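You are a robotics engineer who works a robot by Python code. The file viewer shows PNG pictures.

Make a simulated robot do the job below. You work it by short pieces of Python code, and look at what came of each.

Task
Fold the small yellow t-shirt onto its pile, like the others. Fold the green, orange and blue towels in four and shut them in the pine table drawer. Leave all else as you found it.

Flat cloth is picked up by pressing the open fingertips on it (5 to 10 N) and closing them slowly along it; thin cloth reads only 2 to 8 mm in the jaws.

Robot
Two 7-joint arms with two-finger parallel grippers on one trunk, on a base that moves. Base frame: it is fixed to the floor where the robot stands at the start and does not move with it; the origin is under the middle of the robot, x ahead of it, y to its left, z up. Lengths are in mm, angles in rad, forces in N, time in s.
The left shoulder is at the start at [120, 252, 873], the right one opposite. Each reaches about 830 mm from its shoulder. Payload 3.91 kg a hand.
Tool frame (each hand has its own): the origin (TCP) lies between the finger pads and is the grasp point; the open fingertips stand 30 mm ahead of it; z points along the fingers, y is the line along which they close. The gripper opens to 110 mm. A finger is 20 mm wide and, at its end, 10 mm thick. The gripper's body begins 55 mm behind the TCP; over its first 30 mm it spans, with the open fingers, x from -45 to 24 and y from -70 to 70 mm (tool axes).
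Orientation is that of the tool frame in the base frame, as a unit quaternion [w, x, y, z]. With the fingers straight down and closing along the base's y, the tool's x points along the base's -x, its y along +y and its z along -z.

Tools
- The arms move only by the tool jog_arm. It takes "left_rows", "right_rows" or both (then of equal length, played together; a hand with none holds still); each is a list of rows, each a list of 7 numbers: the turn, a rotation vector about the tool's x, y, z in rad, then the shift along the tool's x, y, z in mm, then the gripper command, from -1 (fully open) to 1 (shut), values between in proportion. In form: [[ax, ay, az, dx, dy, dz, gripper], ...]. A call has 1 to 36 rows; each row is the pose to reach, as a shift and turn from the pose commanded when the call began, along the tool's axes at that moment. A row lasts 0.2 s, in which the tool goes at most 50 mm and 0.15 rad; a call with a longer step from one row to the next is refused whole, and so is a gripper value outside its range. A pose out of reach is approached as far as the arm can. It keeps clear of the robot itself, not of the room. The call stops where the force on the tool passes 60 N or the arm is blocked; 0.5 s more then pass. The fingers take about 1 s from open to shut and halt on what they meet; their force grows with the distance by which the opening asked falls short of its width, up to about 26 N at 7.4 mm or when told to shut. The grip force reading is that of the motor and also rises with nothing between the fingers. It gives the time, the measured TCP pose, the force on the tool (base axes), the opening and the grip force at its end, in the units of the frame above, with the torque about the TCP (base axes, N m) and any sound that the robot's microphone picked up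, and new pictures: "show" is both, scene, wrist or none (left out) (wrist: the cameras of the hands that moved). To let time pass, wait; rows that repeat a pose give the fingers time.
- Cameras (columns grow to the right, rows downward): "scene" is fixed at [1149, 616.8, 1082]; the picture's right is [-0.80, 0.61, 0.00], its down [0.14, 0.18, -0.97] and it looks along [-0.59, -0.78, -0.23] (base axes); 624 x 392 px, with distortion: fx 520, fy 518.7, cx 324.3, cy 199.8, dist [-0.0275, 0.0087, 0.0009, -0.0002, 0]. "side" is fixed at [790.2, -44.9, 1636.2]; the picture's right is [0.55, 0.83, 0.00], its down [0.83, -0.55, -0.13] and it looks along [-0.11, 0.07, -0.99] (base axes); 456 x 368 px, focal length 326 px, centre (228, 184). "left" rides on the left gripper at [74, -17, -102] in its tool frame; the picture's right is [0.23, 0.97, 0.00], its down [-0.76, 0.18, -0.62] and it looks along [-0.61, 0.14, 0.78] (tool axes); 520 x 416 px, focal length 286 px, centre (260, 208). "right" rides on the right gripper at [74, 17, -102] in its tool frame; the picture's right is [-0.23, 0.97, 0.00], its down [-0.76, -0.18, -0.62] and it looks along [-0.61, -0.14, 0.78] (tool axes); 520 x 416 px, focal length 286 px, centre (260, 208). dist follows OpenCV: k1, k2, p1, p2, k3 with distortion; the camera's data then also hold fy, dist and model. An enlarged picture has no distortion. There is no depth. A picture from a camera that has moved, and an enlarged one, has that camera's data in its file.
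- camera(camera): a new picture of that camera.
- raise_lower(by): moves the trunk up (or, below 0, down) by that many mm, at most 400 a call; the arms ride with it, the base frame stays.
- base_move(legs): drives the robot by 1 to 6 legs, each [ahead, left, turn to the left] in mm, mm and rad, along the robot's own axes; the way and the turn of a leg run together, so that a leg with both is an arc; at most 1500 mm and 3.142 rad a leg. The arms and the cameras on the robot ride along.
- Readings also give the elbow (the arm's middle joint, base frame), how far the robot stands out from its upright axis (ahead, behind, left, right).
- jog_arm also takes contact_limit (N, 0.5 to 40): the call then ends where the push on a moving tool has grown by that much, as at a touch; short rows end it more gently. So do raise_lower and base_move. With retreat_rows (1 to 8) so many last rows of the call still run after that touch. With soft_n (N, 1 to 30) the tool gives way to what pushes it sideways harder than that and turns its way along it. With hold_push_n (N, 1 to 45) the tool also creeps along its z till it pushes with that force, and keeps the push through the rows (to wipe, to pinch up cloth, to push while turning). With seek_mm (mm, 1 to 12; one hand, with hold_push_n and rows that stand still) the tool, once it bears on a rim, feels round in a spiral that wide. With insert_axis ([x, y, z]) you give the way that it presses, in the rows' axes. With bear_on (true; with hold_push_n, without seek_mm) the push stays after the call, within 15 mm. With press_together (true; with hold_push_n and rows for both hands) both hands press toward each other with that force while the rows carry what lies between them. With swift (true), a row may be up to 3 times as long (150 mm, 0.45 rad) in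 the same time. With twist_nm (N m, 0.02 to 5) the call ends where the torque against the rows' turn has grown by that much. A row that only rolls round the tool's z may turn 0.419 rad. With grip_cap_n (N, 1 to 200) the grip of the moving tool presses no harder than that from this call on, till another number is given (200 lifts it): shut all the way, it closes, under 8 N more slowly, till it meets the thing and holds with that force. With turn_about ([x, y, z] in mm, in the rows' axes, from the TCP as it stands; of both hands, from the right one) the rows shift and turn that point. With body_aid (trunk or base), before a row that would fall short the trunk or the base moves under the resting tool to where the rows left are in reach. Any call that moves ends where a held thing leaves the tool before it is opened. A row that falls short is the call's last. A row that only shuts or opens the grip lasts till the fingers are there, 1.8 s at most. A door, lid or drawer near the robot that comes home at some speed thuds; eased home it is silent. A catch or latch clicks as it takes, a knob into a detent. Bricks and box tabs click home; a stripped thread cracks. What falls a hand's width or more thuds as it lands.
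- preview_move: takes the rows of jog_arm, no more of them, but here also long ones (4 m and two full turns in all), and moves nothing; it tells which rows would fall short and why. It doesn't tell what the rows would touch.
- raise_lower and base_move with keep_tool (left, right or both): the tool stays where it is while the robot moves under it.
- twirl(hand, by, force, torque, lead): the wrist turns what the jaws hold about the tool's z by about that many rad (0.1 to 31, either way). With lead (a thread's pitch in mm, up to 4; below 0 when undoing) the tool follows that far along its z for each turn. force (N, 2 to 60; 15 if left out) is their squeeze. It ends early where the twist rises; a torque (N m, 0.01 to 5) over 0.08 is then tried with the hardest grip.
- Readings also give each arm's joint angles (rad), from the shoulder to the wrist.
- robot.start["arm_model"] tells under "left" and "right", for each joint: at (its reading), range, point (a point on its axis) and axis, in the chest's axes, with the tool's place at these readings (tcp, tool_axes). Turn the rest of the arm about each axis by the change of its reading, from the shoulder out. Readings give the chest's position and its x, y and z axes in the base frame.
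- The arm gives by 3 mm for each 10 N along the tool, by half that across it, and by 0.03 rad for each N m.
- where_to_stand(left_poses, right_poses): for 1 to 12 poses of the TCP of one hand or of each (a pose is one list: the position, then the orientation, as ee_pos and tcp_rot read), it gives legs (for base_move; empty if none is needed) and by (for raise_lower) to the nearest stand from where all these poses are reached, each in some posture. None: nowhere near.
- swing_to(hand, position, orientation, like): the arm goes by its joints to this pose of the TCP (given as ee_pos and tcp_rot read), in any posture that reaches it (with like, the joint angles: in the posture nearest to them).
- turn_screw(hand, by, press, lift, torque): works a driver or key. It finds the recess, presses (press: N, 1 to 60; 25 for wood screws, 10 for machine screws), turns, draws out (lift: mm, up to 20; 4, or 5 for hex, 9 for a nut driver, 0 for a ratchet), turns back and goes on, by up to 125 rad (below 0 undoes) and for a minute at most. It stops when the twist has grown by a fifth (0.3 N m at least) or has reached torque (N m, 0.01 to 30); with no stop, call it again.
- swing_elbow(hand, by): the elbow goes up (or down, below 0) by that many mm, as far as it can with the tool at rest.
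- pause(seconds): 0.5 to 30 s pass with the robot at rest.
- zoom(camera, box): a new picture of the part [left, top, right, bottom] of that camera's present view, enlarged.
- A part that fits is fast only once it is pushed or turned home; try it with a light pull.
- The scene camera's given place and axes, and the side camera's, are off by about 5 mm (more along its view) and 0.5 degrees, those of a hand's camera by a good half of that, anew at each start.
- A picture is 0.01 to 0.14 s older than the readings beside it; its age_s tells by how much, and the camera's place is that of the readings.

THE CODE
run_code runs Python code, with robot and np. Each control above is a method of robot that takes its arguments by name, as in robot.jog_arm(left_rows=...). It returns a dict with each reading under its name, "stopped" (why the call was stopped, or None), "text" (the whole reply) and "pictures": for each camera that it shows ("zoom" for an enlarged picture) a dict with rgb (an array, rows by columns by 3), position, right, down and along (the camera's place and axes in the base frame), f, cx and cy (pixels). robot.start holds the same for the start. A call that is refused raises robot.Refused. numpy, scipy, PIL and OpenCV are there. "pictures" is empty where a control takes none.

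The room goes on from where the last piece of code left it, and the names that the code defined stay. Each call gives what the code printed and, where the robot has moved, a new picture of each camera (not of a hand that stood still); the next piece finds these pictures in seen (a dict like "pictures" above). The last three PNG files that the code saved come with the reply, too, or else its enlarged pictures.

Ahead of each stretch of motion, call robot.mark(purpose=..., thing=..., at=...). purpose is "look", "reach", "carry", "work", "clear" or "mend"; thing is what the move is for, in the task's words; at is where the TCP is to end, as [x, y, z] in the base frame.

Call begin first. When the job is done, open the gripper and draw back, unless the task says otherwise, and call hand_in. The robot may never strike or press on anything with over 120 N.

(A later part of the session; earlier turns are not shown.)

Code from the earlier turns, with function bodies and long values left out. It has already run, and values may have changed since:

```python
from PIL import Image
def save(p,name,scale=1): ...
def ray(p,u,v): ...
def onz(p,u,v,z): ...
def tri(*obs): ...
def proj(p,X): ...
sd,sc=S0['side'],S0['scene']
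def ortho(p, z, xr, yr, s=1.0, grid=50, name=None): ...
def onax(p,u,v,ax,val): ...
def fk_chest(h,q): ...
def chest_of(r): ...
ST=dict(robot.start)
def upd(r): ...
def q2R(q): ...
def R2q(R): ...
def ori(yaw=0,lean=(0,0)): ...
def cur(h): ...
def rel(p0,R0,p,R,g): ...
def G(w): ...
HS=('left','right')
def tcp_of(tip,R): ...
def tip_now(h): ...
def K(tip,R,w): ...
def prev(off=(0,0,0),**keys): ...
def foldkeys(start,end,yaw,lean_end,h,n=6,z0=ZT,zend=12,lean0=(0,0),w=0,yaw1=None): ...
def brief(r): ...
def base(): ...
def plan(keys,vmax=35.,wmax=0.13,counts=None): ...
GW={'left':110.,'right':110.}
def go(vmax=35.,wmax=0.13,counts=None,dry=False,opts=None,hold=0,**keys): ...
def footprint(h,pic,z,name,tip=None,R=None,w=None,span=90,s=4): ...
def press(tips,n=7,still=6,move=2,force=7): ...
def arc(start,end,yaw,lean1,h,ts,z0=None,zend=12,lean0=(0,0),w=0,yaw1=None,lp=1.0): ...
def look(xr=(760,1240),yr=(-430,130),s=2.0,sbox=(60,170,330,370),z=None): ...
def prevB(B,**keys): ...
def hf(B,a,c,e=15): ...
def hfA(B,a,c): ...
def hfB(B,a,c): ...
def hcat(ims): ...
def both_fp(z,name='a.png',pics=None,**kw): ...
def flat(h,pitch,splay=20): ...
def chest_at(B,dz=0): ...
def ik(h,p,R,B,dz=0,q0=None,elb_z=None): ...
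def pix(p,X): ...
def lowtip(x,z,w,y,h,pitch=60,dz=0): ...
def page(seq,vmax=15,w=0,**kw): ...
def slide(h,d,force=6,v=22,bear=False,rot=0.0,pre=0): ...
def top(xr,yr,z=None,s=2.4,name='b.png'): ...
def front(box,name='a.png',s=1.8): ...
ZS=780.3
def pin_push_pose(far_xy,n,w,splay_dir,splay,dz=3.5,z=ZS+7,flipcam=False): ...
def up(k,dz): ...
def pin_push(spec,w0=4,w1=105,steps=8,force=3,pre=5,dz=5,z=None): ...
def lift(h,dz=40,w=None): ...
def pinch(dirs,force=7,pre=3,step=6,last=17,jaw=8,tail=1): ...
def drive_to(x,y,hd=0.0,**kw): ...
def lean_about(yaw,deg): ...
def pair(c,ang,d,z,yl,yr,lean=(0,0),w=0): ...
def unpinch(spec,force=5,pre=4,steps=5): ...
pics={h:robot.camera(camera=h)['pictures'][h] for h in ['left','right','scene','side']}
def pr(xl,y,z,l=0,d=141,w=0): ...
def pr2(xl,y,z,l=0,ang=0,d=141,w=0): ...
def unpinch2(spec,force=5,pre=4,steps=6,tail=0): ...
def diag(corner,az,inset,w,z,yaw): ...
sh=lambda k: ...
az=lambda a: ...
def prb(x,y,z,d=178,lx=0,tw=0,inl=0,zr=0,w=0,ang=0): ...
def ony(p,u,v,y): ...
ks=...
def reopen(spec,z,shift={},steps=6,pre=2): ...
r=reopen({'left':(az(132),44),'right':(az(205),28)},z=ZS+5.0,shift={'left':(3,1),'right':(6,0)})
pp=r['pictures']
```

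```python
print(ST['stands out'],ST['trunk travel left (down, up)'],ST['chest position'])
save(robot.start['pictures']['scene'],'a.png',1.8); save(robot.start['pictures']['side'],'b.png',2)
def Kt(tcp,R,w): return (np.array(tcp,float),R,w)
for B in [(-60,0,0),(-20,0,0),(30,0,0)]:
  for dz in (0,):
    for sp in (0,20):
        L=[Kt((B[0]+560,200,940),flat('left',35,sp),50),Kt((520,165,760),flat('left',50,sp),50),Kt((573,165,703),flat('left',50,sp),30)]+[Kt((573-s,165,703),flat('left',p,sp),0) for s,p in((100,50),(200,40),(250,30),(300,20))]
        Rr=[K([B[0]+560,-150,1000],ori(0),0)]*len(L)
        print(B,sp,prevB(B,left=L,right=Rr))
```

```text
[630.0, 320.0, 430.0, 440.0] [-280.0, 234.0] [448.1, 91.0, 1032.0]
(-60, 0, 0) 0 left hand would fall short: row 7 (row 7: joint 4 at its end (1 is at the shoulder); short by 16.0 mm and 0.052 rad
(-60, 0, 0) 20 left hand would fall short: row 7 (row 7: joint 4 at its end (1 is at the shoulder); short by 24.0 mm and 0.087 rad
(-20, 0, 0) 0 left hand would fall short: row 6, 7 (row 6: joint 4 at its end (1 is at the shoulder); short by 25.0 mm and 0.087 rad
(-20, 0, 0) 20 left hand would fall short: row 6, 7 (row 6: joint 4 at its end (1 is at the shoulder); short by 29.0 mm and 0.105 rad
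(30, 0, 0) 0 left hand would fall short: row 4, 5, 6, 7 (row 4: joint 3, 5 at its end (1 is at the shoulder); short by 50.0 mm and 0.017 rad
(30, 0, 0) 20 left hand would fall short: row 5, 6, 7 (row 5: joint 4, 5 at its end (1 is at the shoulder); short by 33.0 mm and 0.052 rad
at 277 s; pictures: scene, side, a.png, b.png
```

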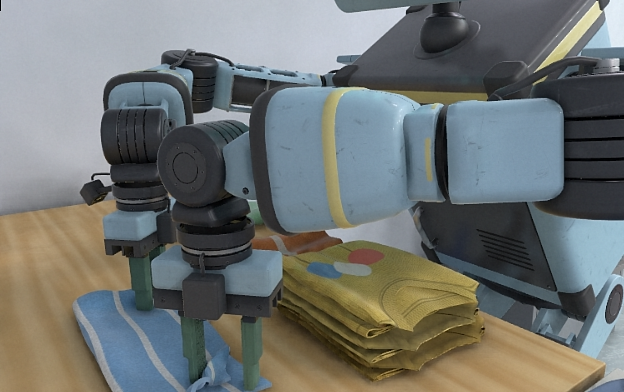

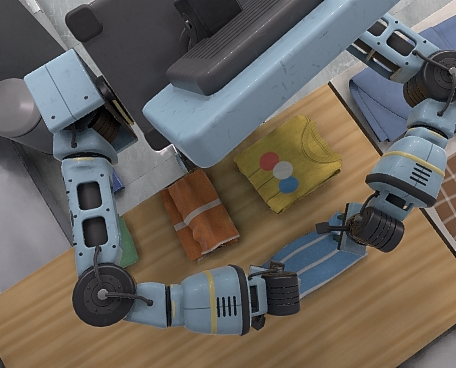

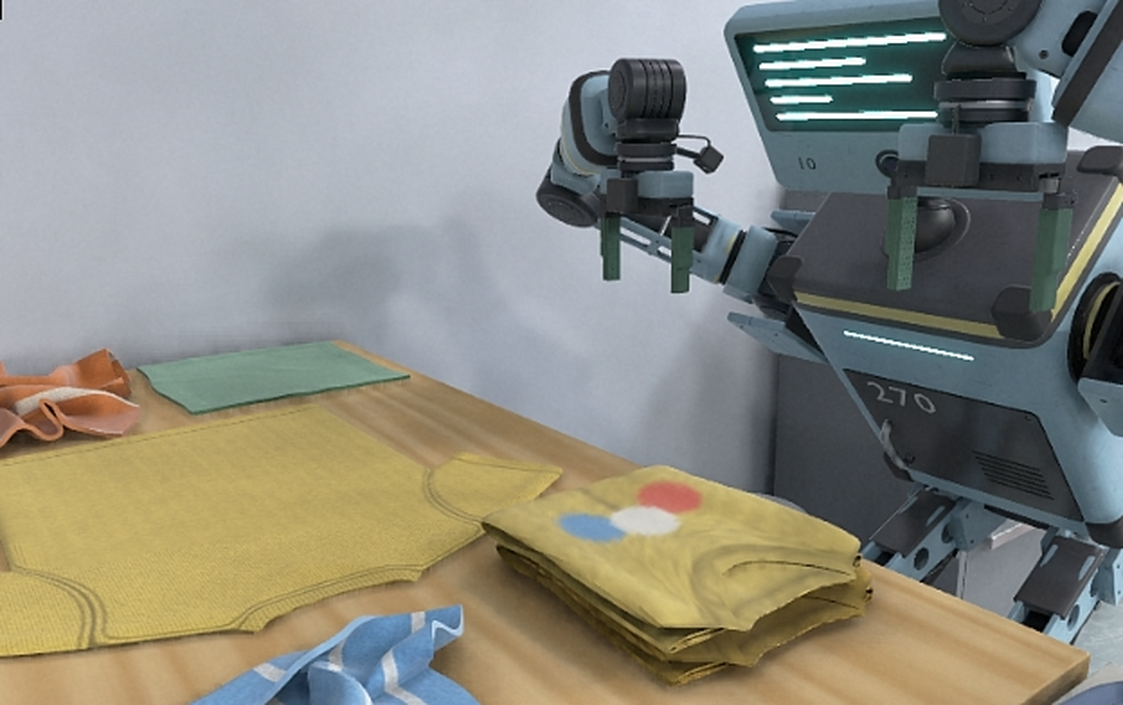

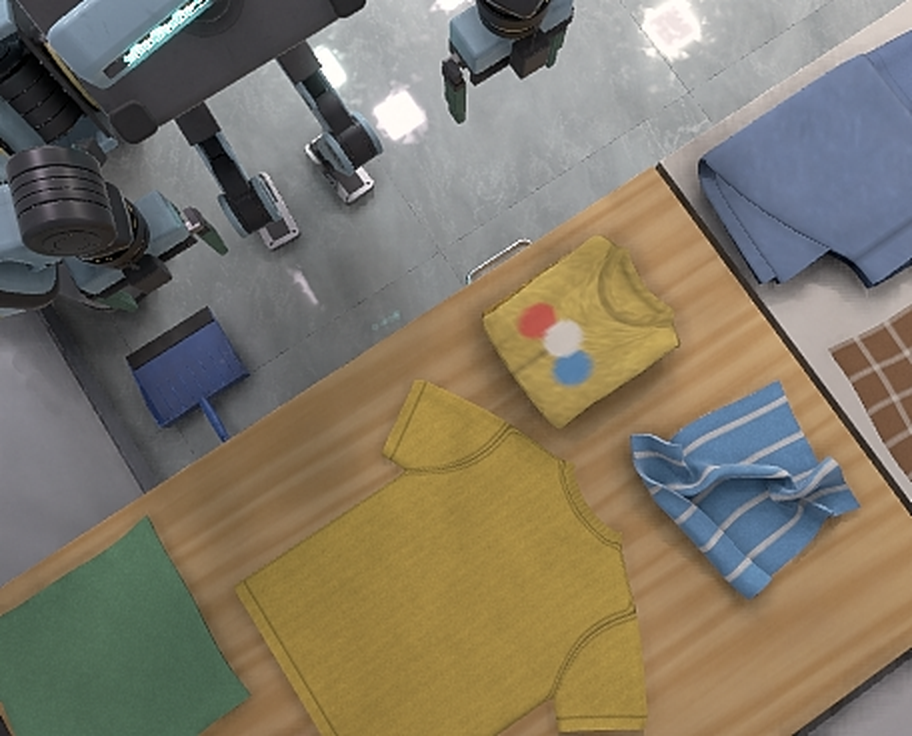

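```python
P=pics
print('cab corner floor?',onz(P['side'],75,62,0))
def U(ks,dz): return [up(k,dz) for k in ks]
def chk(B,dz=0):
    park_r=K([B[0]+560,-330,1000-0],ori(0),0); park_l=K([B[0]+560,330,1000],ori(270),0)
    out=[]
    L=[Kt((B[0]+560,200,940),flat('left',35,0),50),Kt((520,165,760),flat('left',45,0),50),Kt((573,165,703),flat('left',45,0),30)]+[Kt((573-s,165,703),flat('left',p,0),0) for s,p in((100,45),(200,45),(250,35),(290,25))]
    out.append(('pull',prevB(B,left=U(L,dz),right=[park_r]*len(L))))
    L=[Kt((B[0]+560,100,940),flat('left',35),50),Kt((640,-70,830),flat('left',60),50),Kt((540,-70,800),flat('left',60),60),Kt((590,-70,790),flat('left',60),0),Kt((560,0,1000),flat('left',30),0),Kt((560,230,900),flat('left',20),0),Kt((380,230,720),flat('left',25),0)]
    out.append(('orange L',prevB(B,left=U(L,dz),right=[park_r]*len(L))))
    for nm,yaws in (('green R',[90,90,90]),):
        Rr=[K([B[0]+560,-330,950],ori(45),0),Kt((640,-330,830),flat('right',60),50),Kt((540,-330,800),flat('right',60),60),Kt((590,-330,790),flat('right',60),0),Kt((520,-100,950),flat('right',30),0),Kt((470,97,840),flat('right',20),0),Kt((370,97,720),flat('right',20),0)]
        out.append((nm,prevB(B,right=U(Rr,dz),left=[park_l]*len(Rr))))
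    Rr=[K([B[0]+560,-130,950],ori(45),0),Kt((570,97,850),flat('right',15),0),Kt((480,97,720),flat('right',30),0)]
    out.append(('blue R',prevB(B,right=U(Rr,dz),left=[park_l]*len(Rr))))
    print(B,dz)
    for o in out: print('   ',o)
for B in [(-80,10,0),(-40,10,0)]:
    for dz in (0,80): chk(B,dz)
```

```text
cab corner floor? [-3.88794283e+02 -2.45283779e+02 -2.27373675e-13]
(-80, 10, 0) 0
    ('pull', 'every row is in reach')
    ('orange L', 'every row is in reach')
    ('green R', 'every row is in reach')
    ('blue R', 'every row is in reach')
(-80, 10, 0) 80
    ('pull', 'left hand would fall short: row 6, 7 (row 6: joint 4 at its end (1 is at the shoulder); short by 13.0 mm and 0.035 rad')
    ('orange L', 'every row is in reach')
    ('green R', 'every row is in reach')
    ('blue R', 'every row is in reach')
(-40, 10, 0) 0
    ('pull', 'left hand would fall short: row 7 (row 7: joint 4 at its end (1 is at the shoulder); short by 40.0 mm and 0.175 rad')
    ('orange L', 'every row is in reach')
    ('green R', 'every row is in reach')
    ('blue R', 'every row is in reach')
(-40, 10, 0) 80
    ('pull', 'left hand would fall short: row 5, 6, 7 (row 5: joint 4 at its end (1 is at the shoulder); short by 14.0 mm and 0.0 rad')
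    ('orange L', 'every row is in reach')
    ('green R', 'every row is in reach')
    ('blue R', 'every row is in reach')
at 277 s; pictures: scene, side
```

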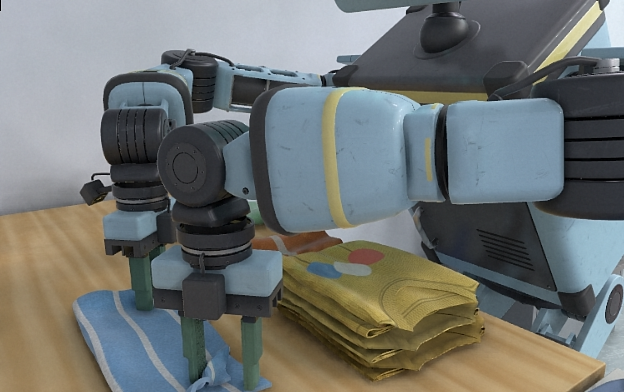

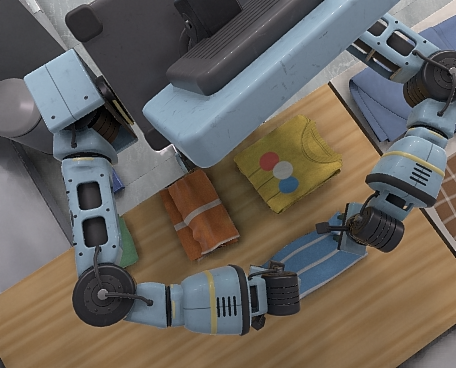

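```python
robot.mark(purpose='reach',thing='blue towel (middle, for the second fold)',at=[986,70,ZS+38])
l1=K([950,192,ZS+45],ori(226),46); r1=K([950,-30,ZS+36],ori(-44),34)
l2=Kt((944,300,930),flat('left',32,0),50); r2=K([984,70,ZS+42],ori(0),56)
r=go(left=[l1,l2],right=[r1,r2],counts=[2,6],opts=dict(show='both'))
pp=r['pictures']
ortho(pp['right'],ZS+7,(880,1080),(-100,240),3,grid=20,name='a.png')
top((880,1080),(-100,240),z=ZS+7,s=3,name='b.png')
front((30,250,300,392),'c.png',1.6)
```

```text
Traceback (most recent call last):
  File "code123", line 4, in <module>
    r=go(left=[l1,l2],right=[r1,r2],counts=[2,6],opts=dict(show='both'))
  File "code13", line 45, in go
    r=robot.jog_arm(**kw,**(opts or {}))
Refused: row 3 steps farther than a row can; nothing moved
at 277 s; pictures: scene, side
```

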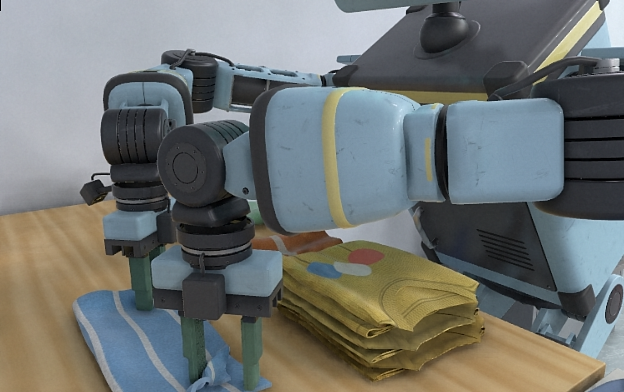

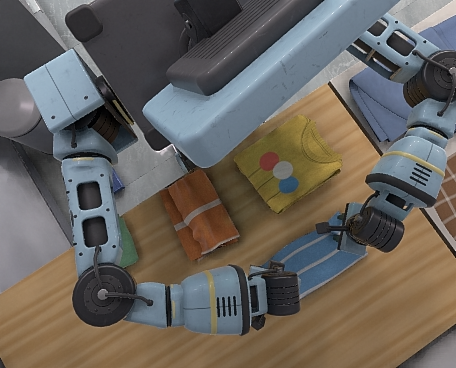

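```python
r=go(left=[l1,l2],right=[r1,r2],counts=[2,8],opts=dict(show='both'))
pp=r['pictures']
ortho(pp['right'],ZS+7,(880,1080),(-100,240),3,grid=20,name='a.png')
top((880,1080),(-100,240),z=ZS+7,s=3,name='b.png')
front((30,250,300,392),'c.png',1.6)
```

```text
t 279.6 stopped: None base [384.0, 92.4, -0.016]
  left tip [960.2 301.  902.7] F [0.5, 0.3, 0.7] w 49.8 gf 0.1 elb [701.0, 575.1, 1075.1] q [2.426, 0.866, -1.648, 2.046, -1.895, 1.391, -0.347]
  right tip [982.9  68.7 818.6] F [0.2, -0.2, -0.1] w 56.3 gf 0.1 elb [794.0, -172.2, 1061.0] q [2.32, 0.113, -1.754, 1.145, -1.368, 1.487, 1.004]
  * left joints allow a turn about the tool's z of [2.618, -3.491]
  * right joints allow a turn about the tool's z of [2.094, -4.014]
  * stops so far 2
at 280 s; pictures: scene, right, left, side, a.png, b.png, c.png
```

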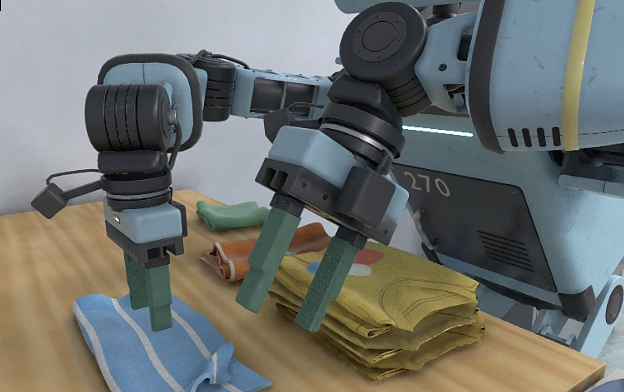

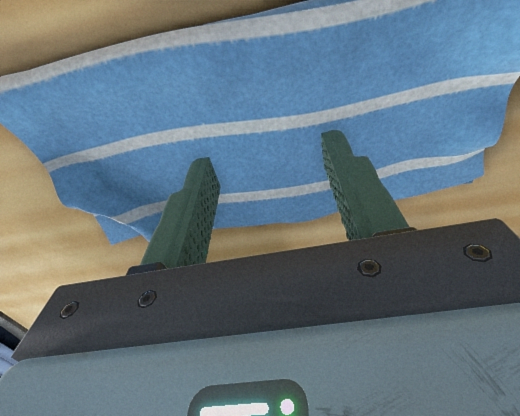

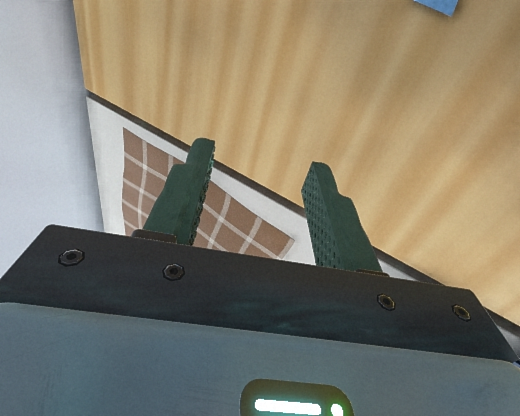

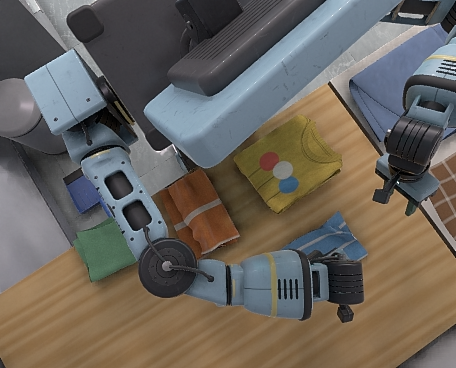

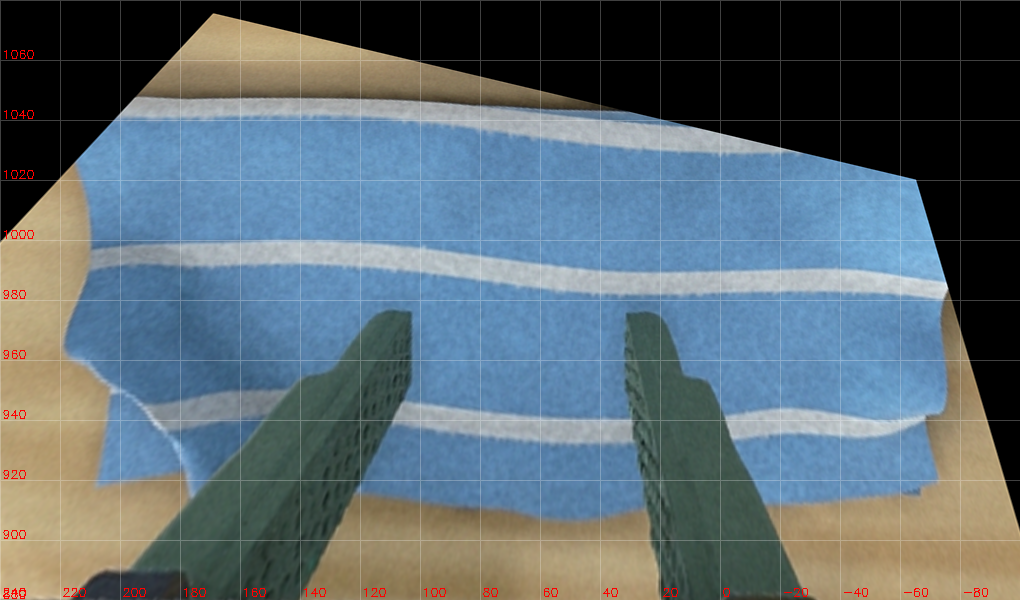

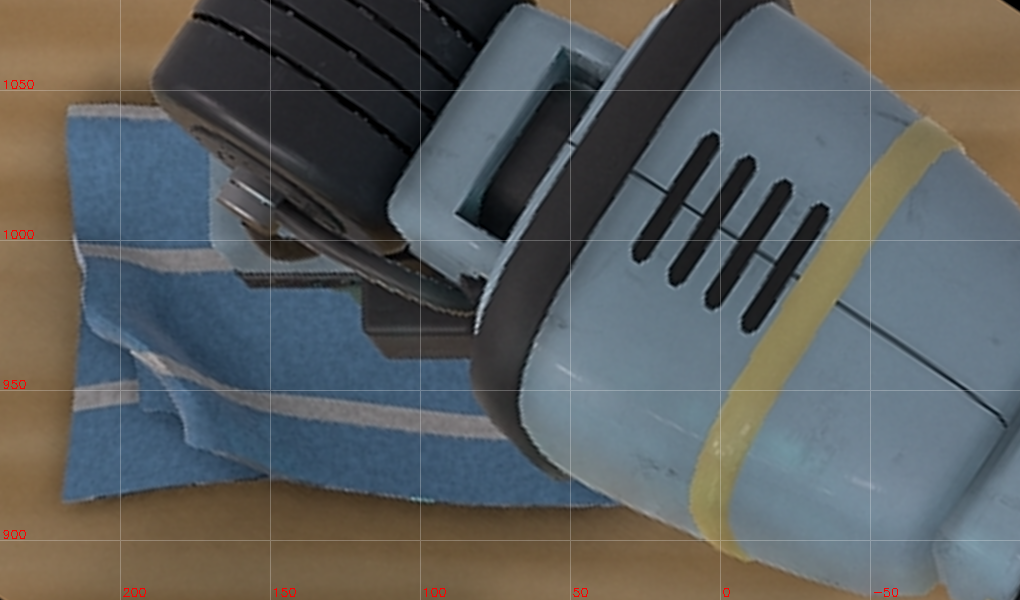

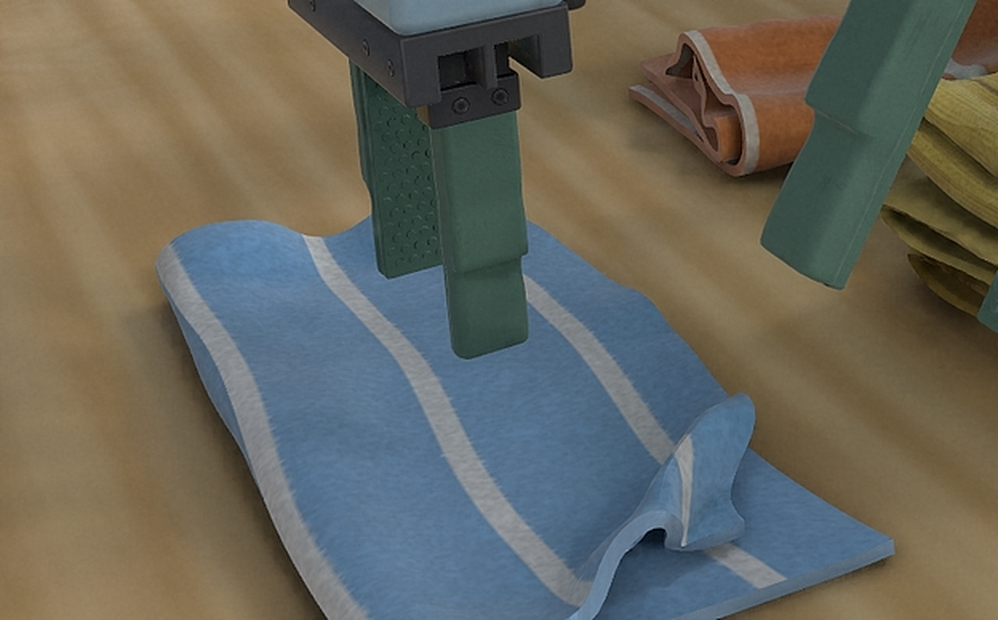

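```python
r=go(right=[K([984,69,ZS+11],ori(-1),56)],counts=[2])
r=pinch({'right':(0,0)},force=8,pre=3,step=6,last=26,jaw=10,tail=2)
front((30,250,300,392),'c.png',1.6)
```

```text
t 280.5 stopped: None base [384.0, 92.4, -0.016]
  left tip [960.  300.6 903. ] F [0.6, 0.2, 0.9] w 49.8 gf 0.1 elb [700.9, 575.0, 1076.0] q [2.426, 0.864, -1.648, 2.046, -1.894, 1.393, -0.349]
  right tip [984.4  68.7 792.1] F [0.1, 0.1, 0.0] w 56.3 gf 0.2 elb [796.1, -174.0, 1046.9] q [2.279, 0.119, -1.772, 1.152, -1.398, 1.436, 1.019]
  * right joints allow a turn about the tool's z of [1.92, -4.014]
  * stops so far 2
t 283.4 stopped: None base [384.0, 92.4, -0.016]
  left tip [959.5 300.3 903.1] F [0.6, 0.4, 0.5] w 49.8 gf 0.0 elb [700.9, 575.0, 1076.0] q [2.426, 0.864, -1.648, 2.046, -1.894, 1.393, -0.349]
  right tip [985.   68.3 787.7] F [0.1, -1.8, 8.2] w 12.7 gf 14.7 elb [795.9, -174.1, 1045.0] q [2.272, 0.119, -1.777, 1.155, -1.408, 1.429, 1.023]
  * left_mean force [0.59, 0.4, 0.71]
  * right_mean force [-0.27, -0.91, 6.75]
  * right joints allow a turn about the tool's z of [1.92, -4.014]
  * stops so far 2
at 283 s; pictures: scene, right, side, c.png
```

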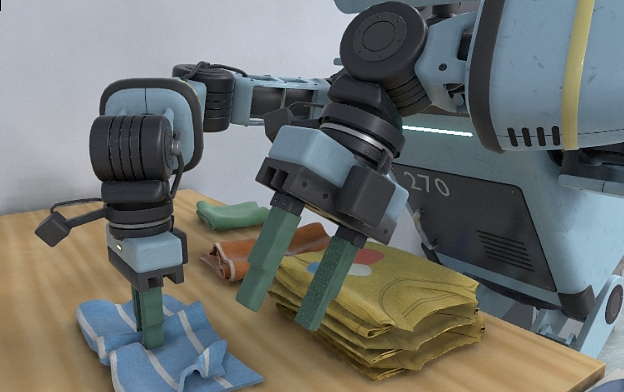

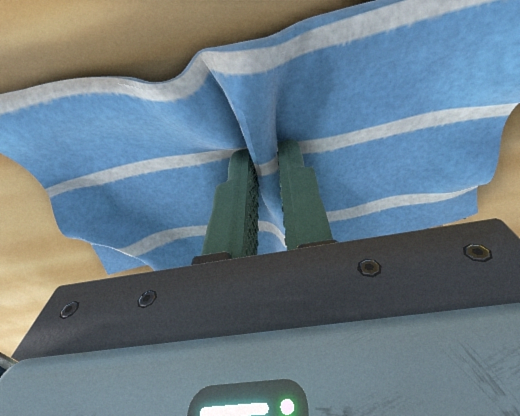

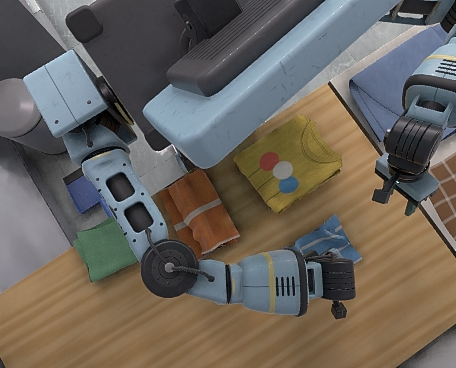

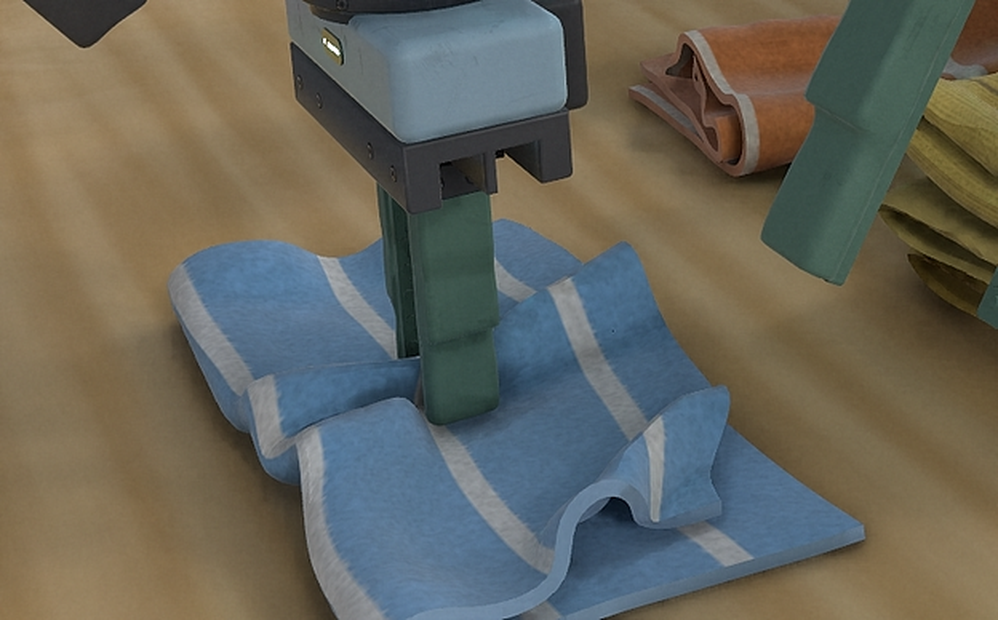

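```python
robot.mark(purpose='work',thing='blue towel (second fold)',at=[950,0,ZS+230])
r=go(right=[K([985,68,ZS+40],ori(-1),0),K([978,55,ZS+140],ori(0),0),K([950,10,ZS+205],ori(0),0)],counts=[2,3,3],hold=1,opts=dict(show='both'))
front((40,90,260,310),'c.png',1.6)
zl=robot.camera(camera='left')['pictures']['left']
```

```text
t 285.6 stopped: None base [384.0, 92.4, -0.016]
  left tip [960.1 300.8 902.4] F [0.7, 0.2, 0.7] w 49.8 gf 0.0 elb [700.9, 575.0, 1076.0] q [2.423, 0.864, -1.649, 2.046, -1.897, 1.389, -0.347]
  right tip [949.9  11.1 981.3] F [-0.1, 0.1, -0.1] w 9.7 gf 18.9 elb [765.1, -230.0, 1143.9] q [2.569, 0.29, -1.632, 1.293, -1.222, 1.726, 1.009]
  * right joints allow a turn about the tool's z of [2.269, -4.014]
  * stops so far 2
at 286 s; pictures: scene, right, side, c.png
```

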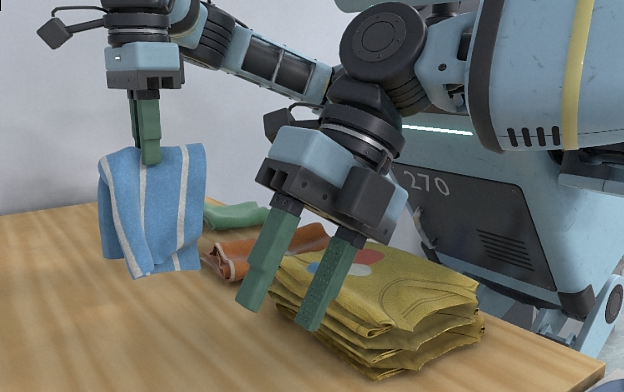

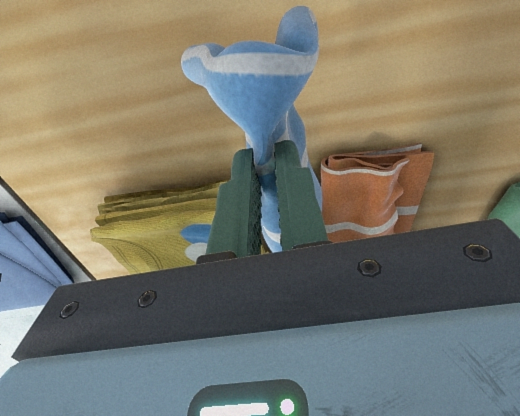

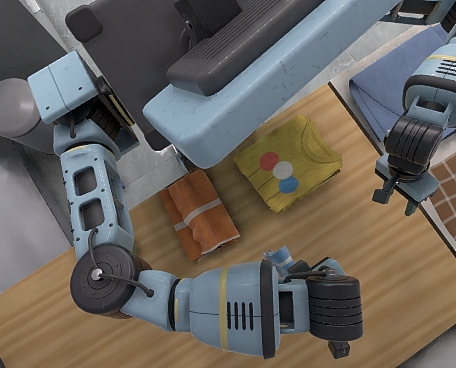

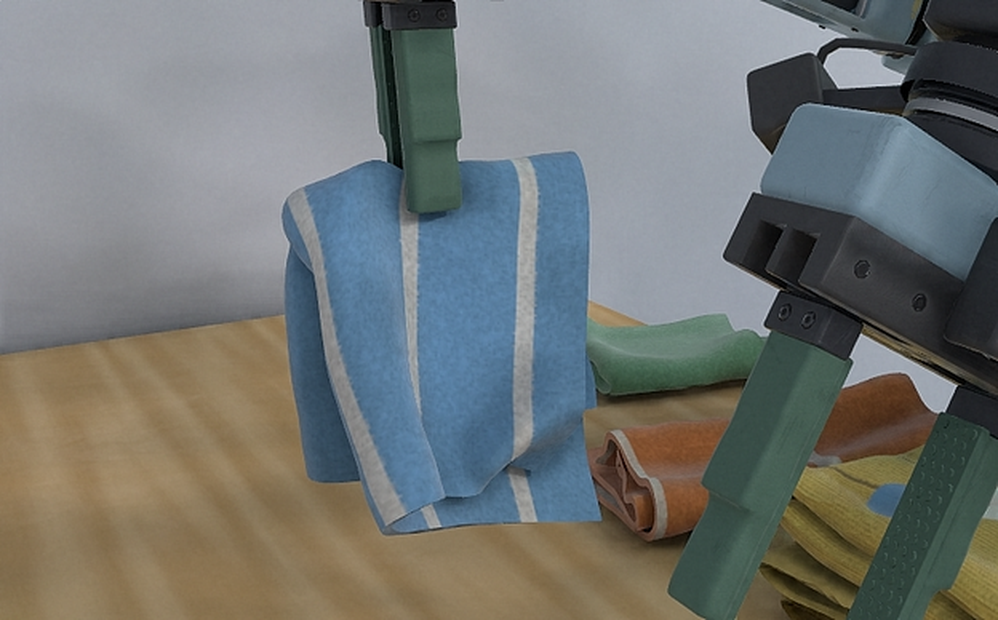

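```python
z1=front((120,225,215,290),'c.png',1.8)
zs=robot.zoom(camera='side',box=[240,225,320,290])['pictures']['zoom']; save(zs,'b.png',1.6)
```

```text
at 288 s; pictures: c.png, b.png
```

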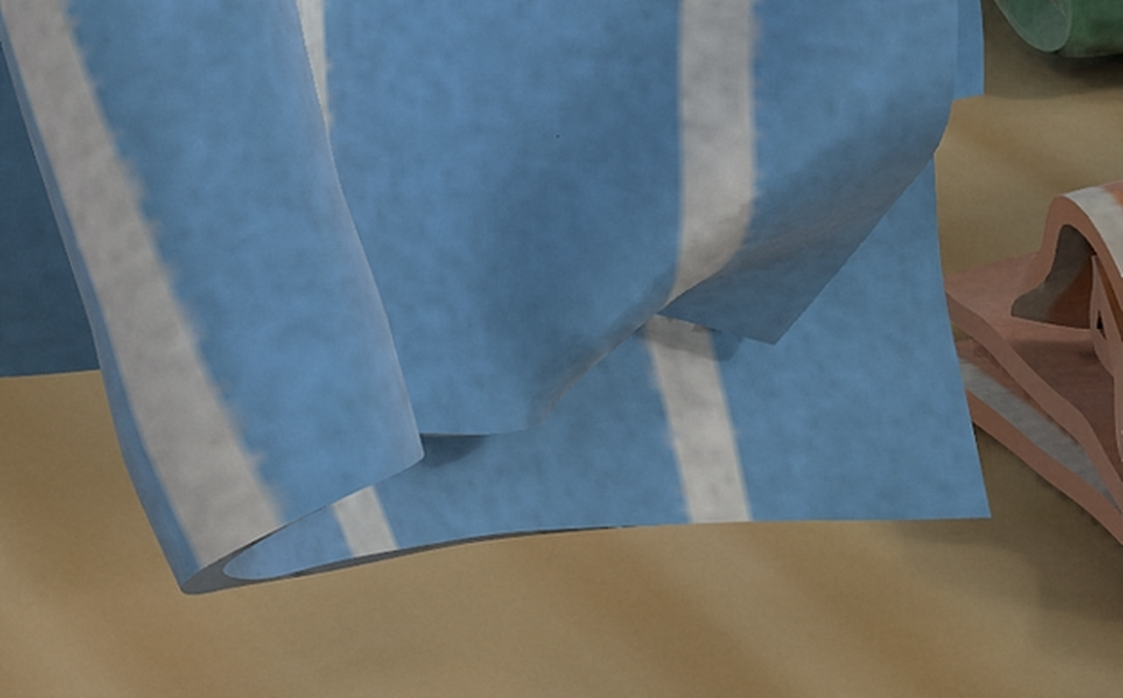

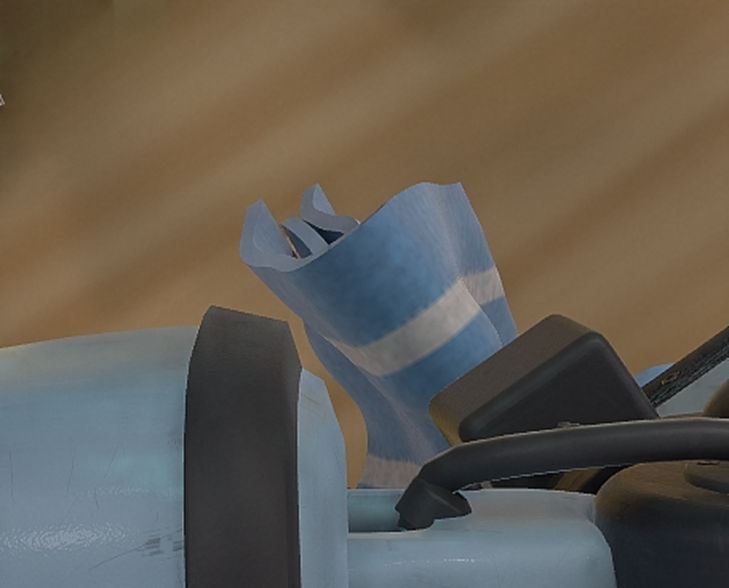

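```python
robot.mark(purpose='carry',thing='blue towel',at=[490,-60,1011])
drive_to(-75,20,0.0)
z1=front((330,90,480,260),'c.png',1.8)
zs=robot.zoom(camera='side',box=[190,80,310,180])['pictures']['zoom']; ortho(zs,697,(500,680),(40,300),4,grid=20,name='a.png')
```

```text
t 291.4 stopped: None base [-72.7, 14.7, 0.006]
  left tip [501.6 232.4 903.3] F [0.5, 0.4, 0.7] w 49.8 gf 0.1 elb [239.2, 501.8, 1075.9] q [2.423, 0.864, -1.649, 2.046, -1.897, 1.389, -0.349]
  right tip [496.2 -57.3 981.3] F [-0.2, 0.2, 0.0] w 9.7 gf 18.9 elb [316.0, -301.0, 1144.1] q [2.569, 0.288, -1.632, 1.292, -1.222, 1.724, 1.009]
  * stops so far 2
at 292 s; pictures: scene, right, left, side, c.png, a.png
```

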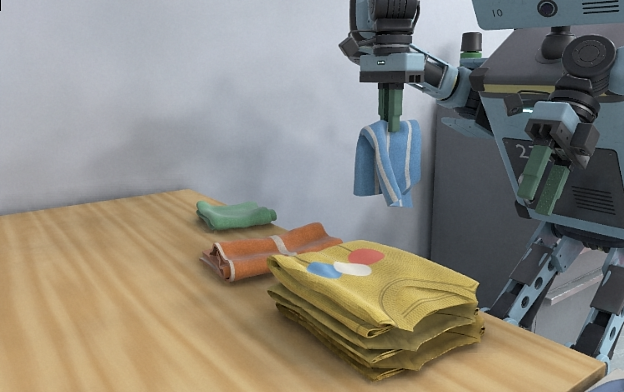

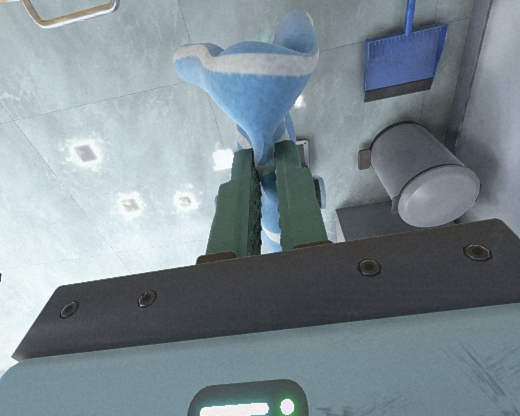

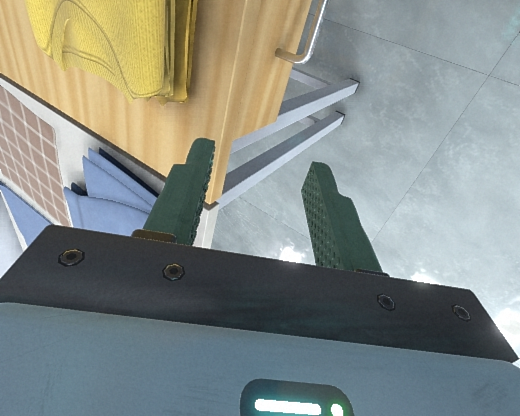

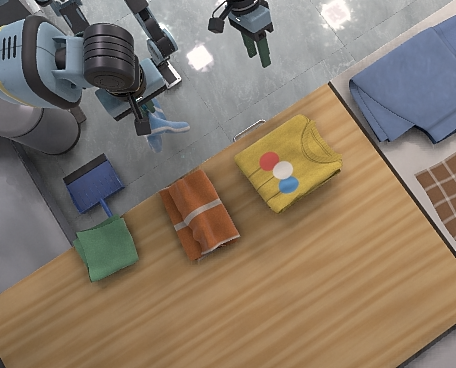

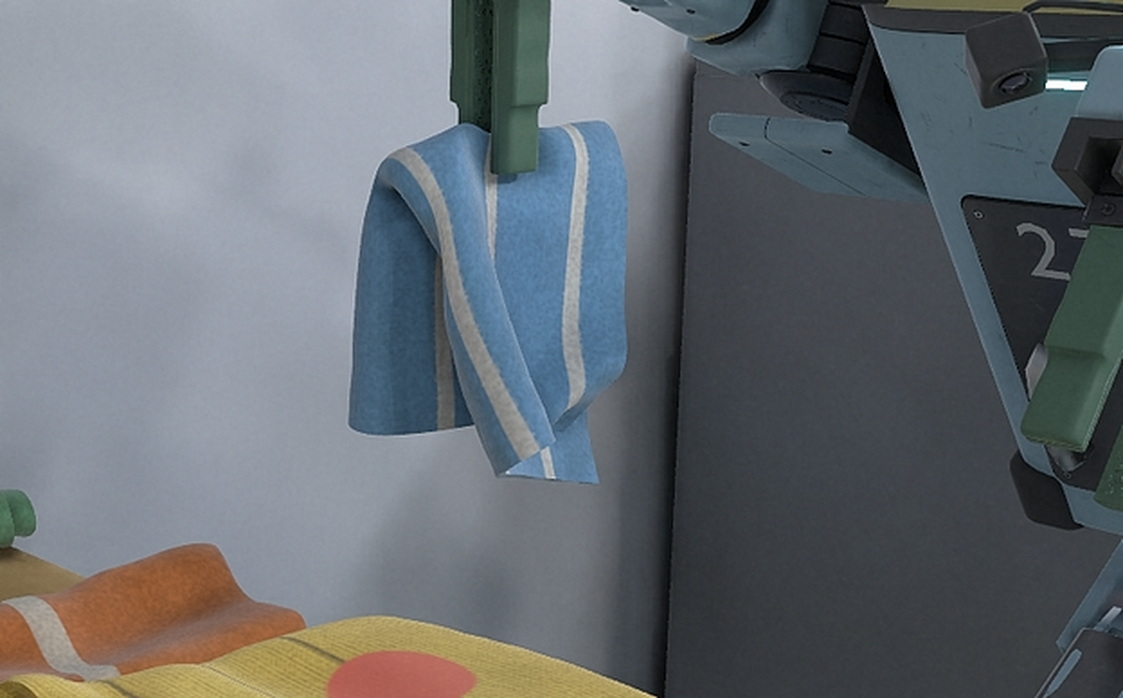

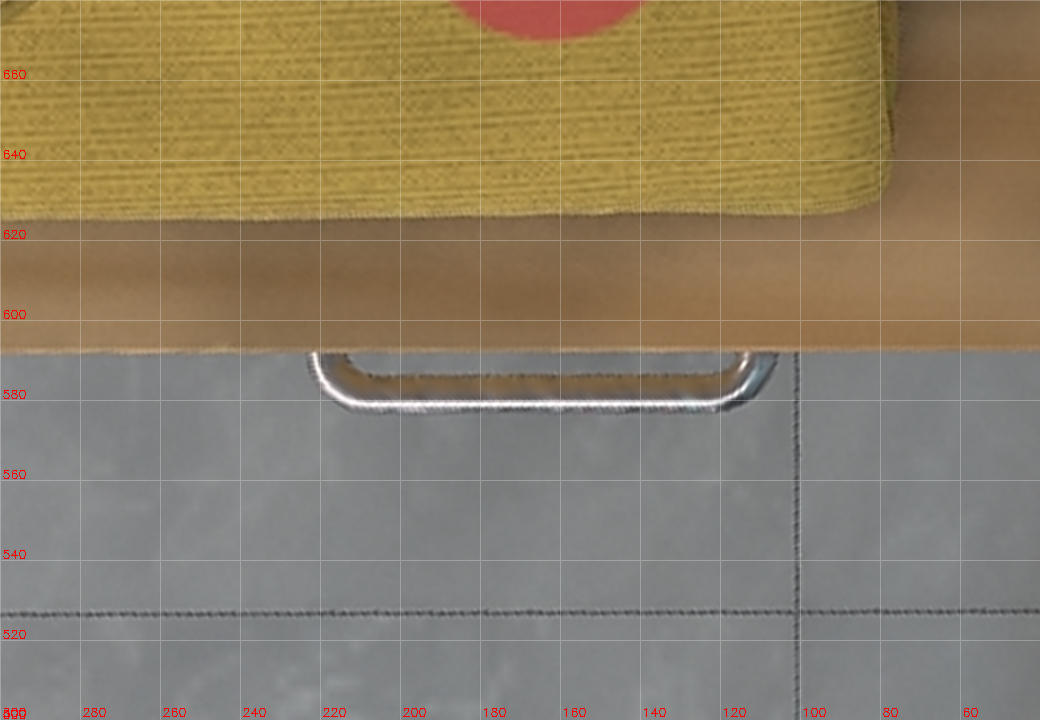

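```python
def Kbar(C,pitch,d,w,h='left'):
    R=flat(h,pitch,0); a=R.apply([0,0,1]); return K(np.array(C,float)+d*a,R,w)
C=np.array([582,165,697.])
robot.mark(purpose='reach',thing='pine table drawer handle',at=[571,165,708])
r=go(left=[Kbar(C+[-10,15,20],42,-100,40),Kbar(C,45,-35,26)],vmax=40,opts=dict(show='wrist'))
pl=r['pictures']['left']; save(pl,'b.png',2)
save(seen['left'],'c.png',2)
L0=seen['left']
```

```text
t 293.7 stopped: None base [-73.0, 14.7, 0.006]
  left tip [556.6 165.3 720.6] F [0.3, 0.7, 1.2] w 25.9 gf 0.1 elb [291.0, 437.9, 971.9] q [2.035, 0.616, -1.834, 1.864, -2.62, 1.162, 0.019]
  right tip [496.1 -57.2 981.3] F [0.0, -0.3, -0.4] w 9.7 gf 19.7 elb [316.0, -301.0, 1144.1] q [2.571, 0.288, -1.63, 1.292, -1.222, 1.726, 1.009]
  * left joints allow a turn about the tool's z of [3.665, -3.491]
  * stops so far 2
at 294 s; pictures: scene, left, side, b.png, c.png
```

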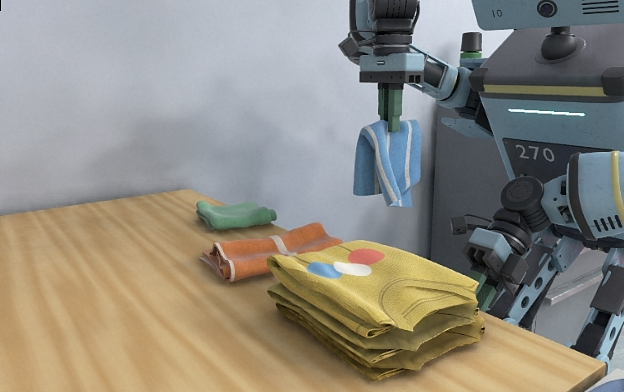

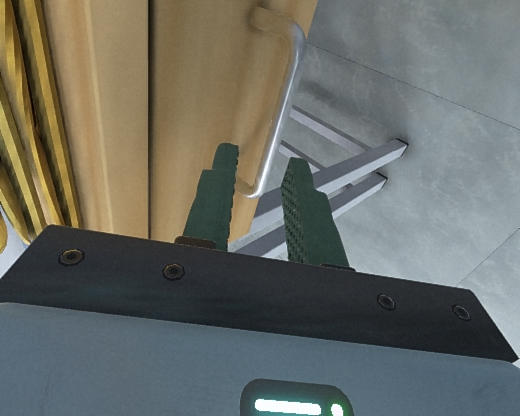

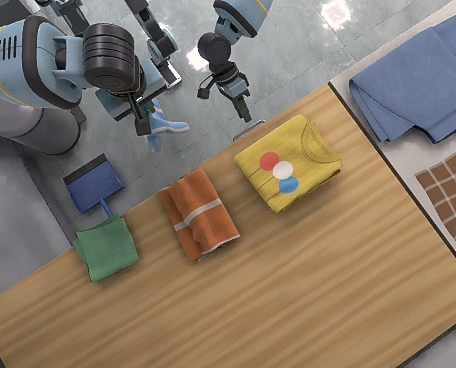

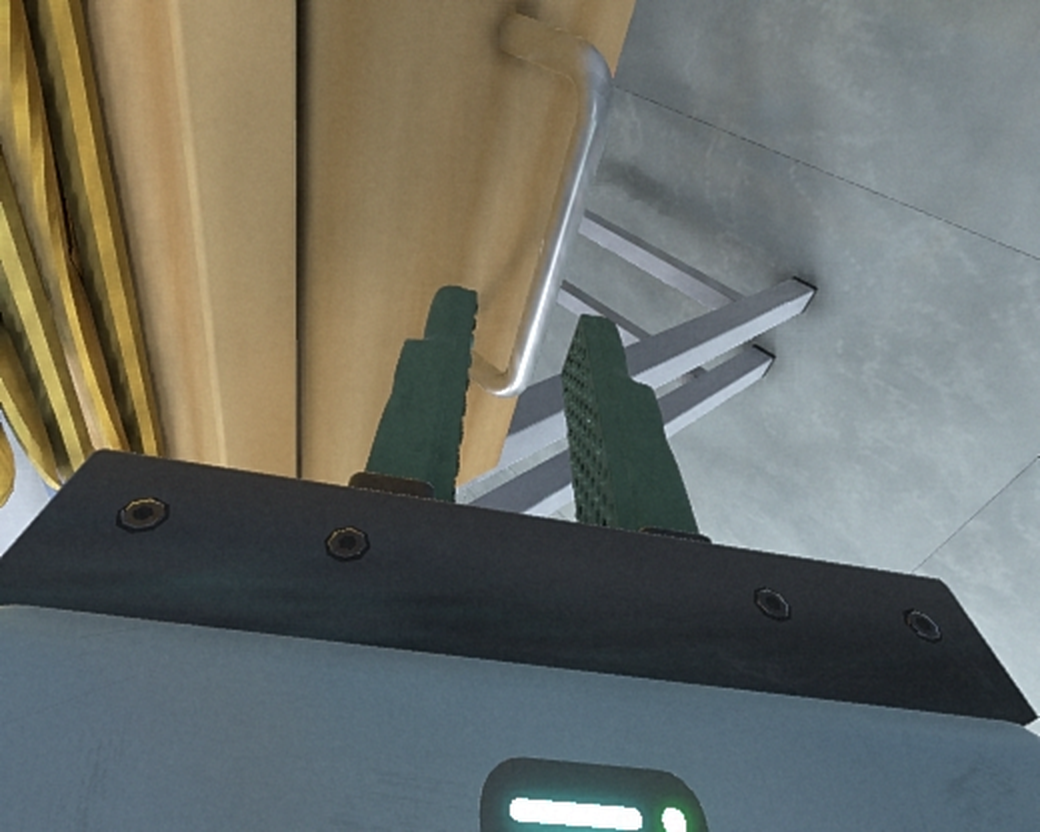

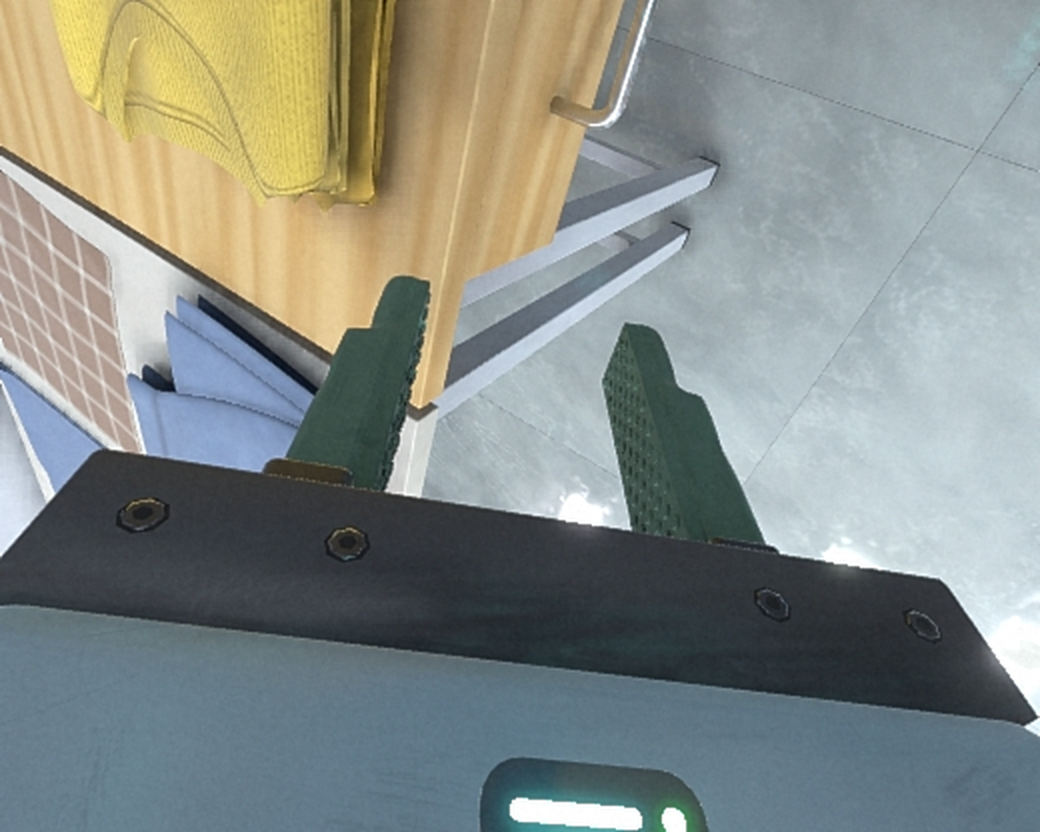

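```python
def lin_y(obs):
    A=[];b=[]
    for p,u,v in obs:
        o,d=ray(p,u,v); n=np.array([d[2],-d[0]]); n/=np.linalg.norm(n); A.append(n); b.append(n@o[[0,2]])
    A=np.array(A);b=np.array(b); s=np.linalg.lstsq(A,b,rcond=None)[0]; return s.round(1),(A@s-b).round(1)
o=[(pl,592/2,115/2),(pl,558/2,240/2),(pl,527/2,350/2),(L0,644/2,5/2),(L0,625/2,75/2)]
print(lin_y(o))
uv=proj(sd,[[582,165,697]])[0]
print(lin_y(o+[(sd,uv[0],uv[1])]))
print('far corner',tri((pl,508/2,388/2),(L0,606/2,119/2)))
def onx(p,u,v,x):
    o,d=ray(p,u,v); return (o+d*(x-o[0])/d[0]).round(1)
print('post near foot',[onx(pl,512/2,35/2,x) for x in(610,614)],'near corner',onx(pl,592/2,65/2,583))
print('post far foot',[onx(L0,556/2,106/2,x) for x in(610,614)])
print('front bottom',lin_y([(pl,630/2,10/2),(pl,500/2,458/2),(L0,620/2,5/2),(L0,553/2,238/2)]))
```

```text
(array([581. , 681.4]), array([ 0.3, -0.1, -0.2,  0.7, -0.7]))
(array([579.5, 684. ]), array([ 0.1, -0.4, -0.5,  1.2, -0.2, -0.4]))
far corner (array([583.2, 217.8, 682.7]), [0.3, 0.3])
post near foot [array([610. , 108. , 689.5]), array([614. , 108.5, 685.4])] near corner [583.  108.2 685.4]
post far foot [array([610. , 219. , 694.5]), array([614. , 220.5, 686.4])]
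front bottom (array([618.7, 625.7]), array([ 0.1, -0.1,  0.1, -0.1]))
at 294 s; pictures: none, as the robot has not moved
```

```python
C=np.array([581,163,682.5])
r=go(left=[Kbar(C,45,-12,26),Kbar(C,45,15,26),Kbar(C,45,15,0)],counts=[2,2,1],hold=1,opts=dict(show='wrist',grip_cap_n=200))
print(r['text'][:300])
save(r['pictures']['left'],'b.png',1.6)
```

```text
t 296.0 stopped: None base [-73.0, 14.7, 0.006]
  left tip [592.4 163.5 673.2] F [1.8, 1.4, 2.2] w 9.8 gf 25.8 elb [299.9, 412.2, 949.0] q [1.96, 0.527, -1.862, 1.637, -2.665, 1.035, 0.01]
  right tip [496.2 -57.3 981.1] F [-0.1, 0.0, -0.4] w 9.7 gf 19.4 elb [316.1, -301.0, 1145.0] q [2.567, 0.288, -1.632, 1.293, -1.223, 1.723, 1.009]
  * left_mean force [1.52, 1.26, 2.01]
  * right_mean force [-0.15, 0.11, -0.3]
  * left joints allow a turn about the tool's z of [3.491, -3.491]
  * stops so far 2
t: 296.0
left_ee_pos: [571.2, 163.3, 694.4]
left_tcp_rot: [-0.273, 0.654, -0.653, 0.269]
left_ft_force: [1.8, 1.4, 2.2]
left_mean force: [1.52, 1.26, 2.01]
left_ft_torque: [-0.16, 0.09, 0.0]
left_grip_width: 9.8
left_finger_force: 25.8
left_joint angles: [1.96, 0.527, -1.862, 1.637, -2.665, 1.035, 0
at 296 s; pictures: scene, left, side, b.png
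```

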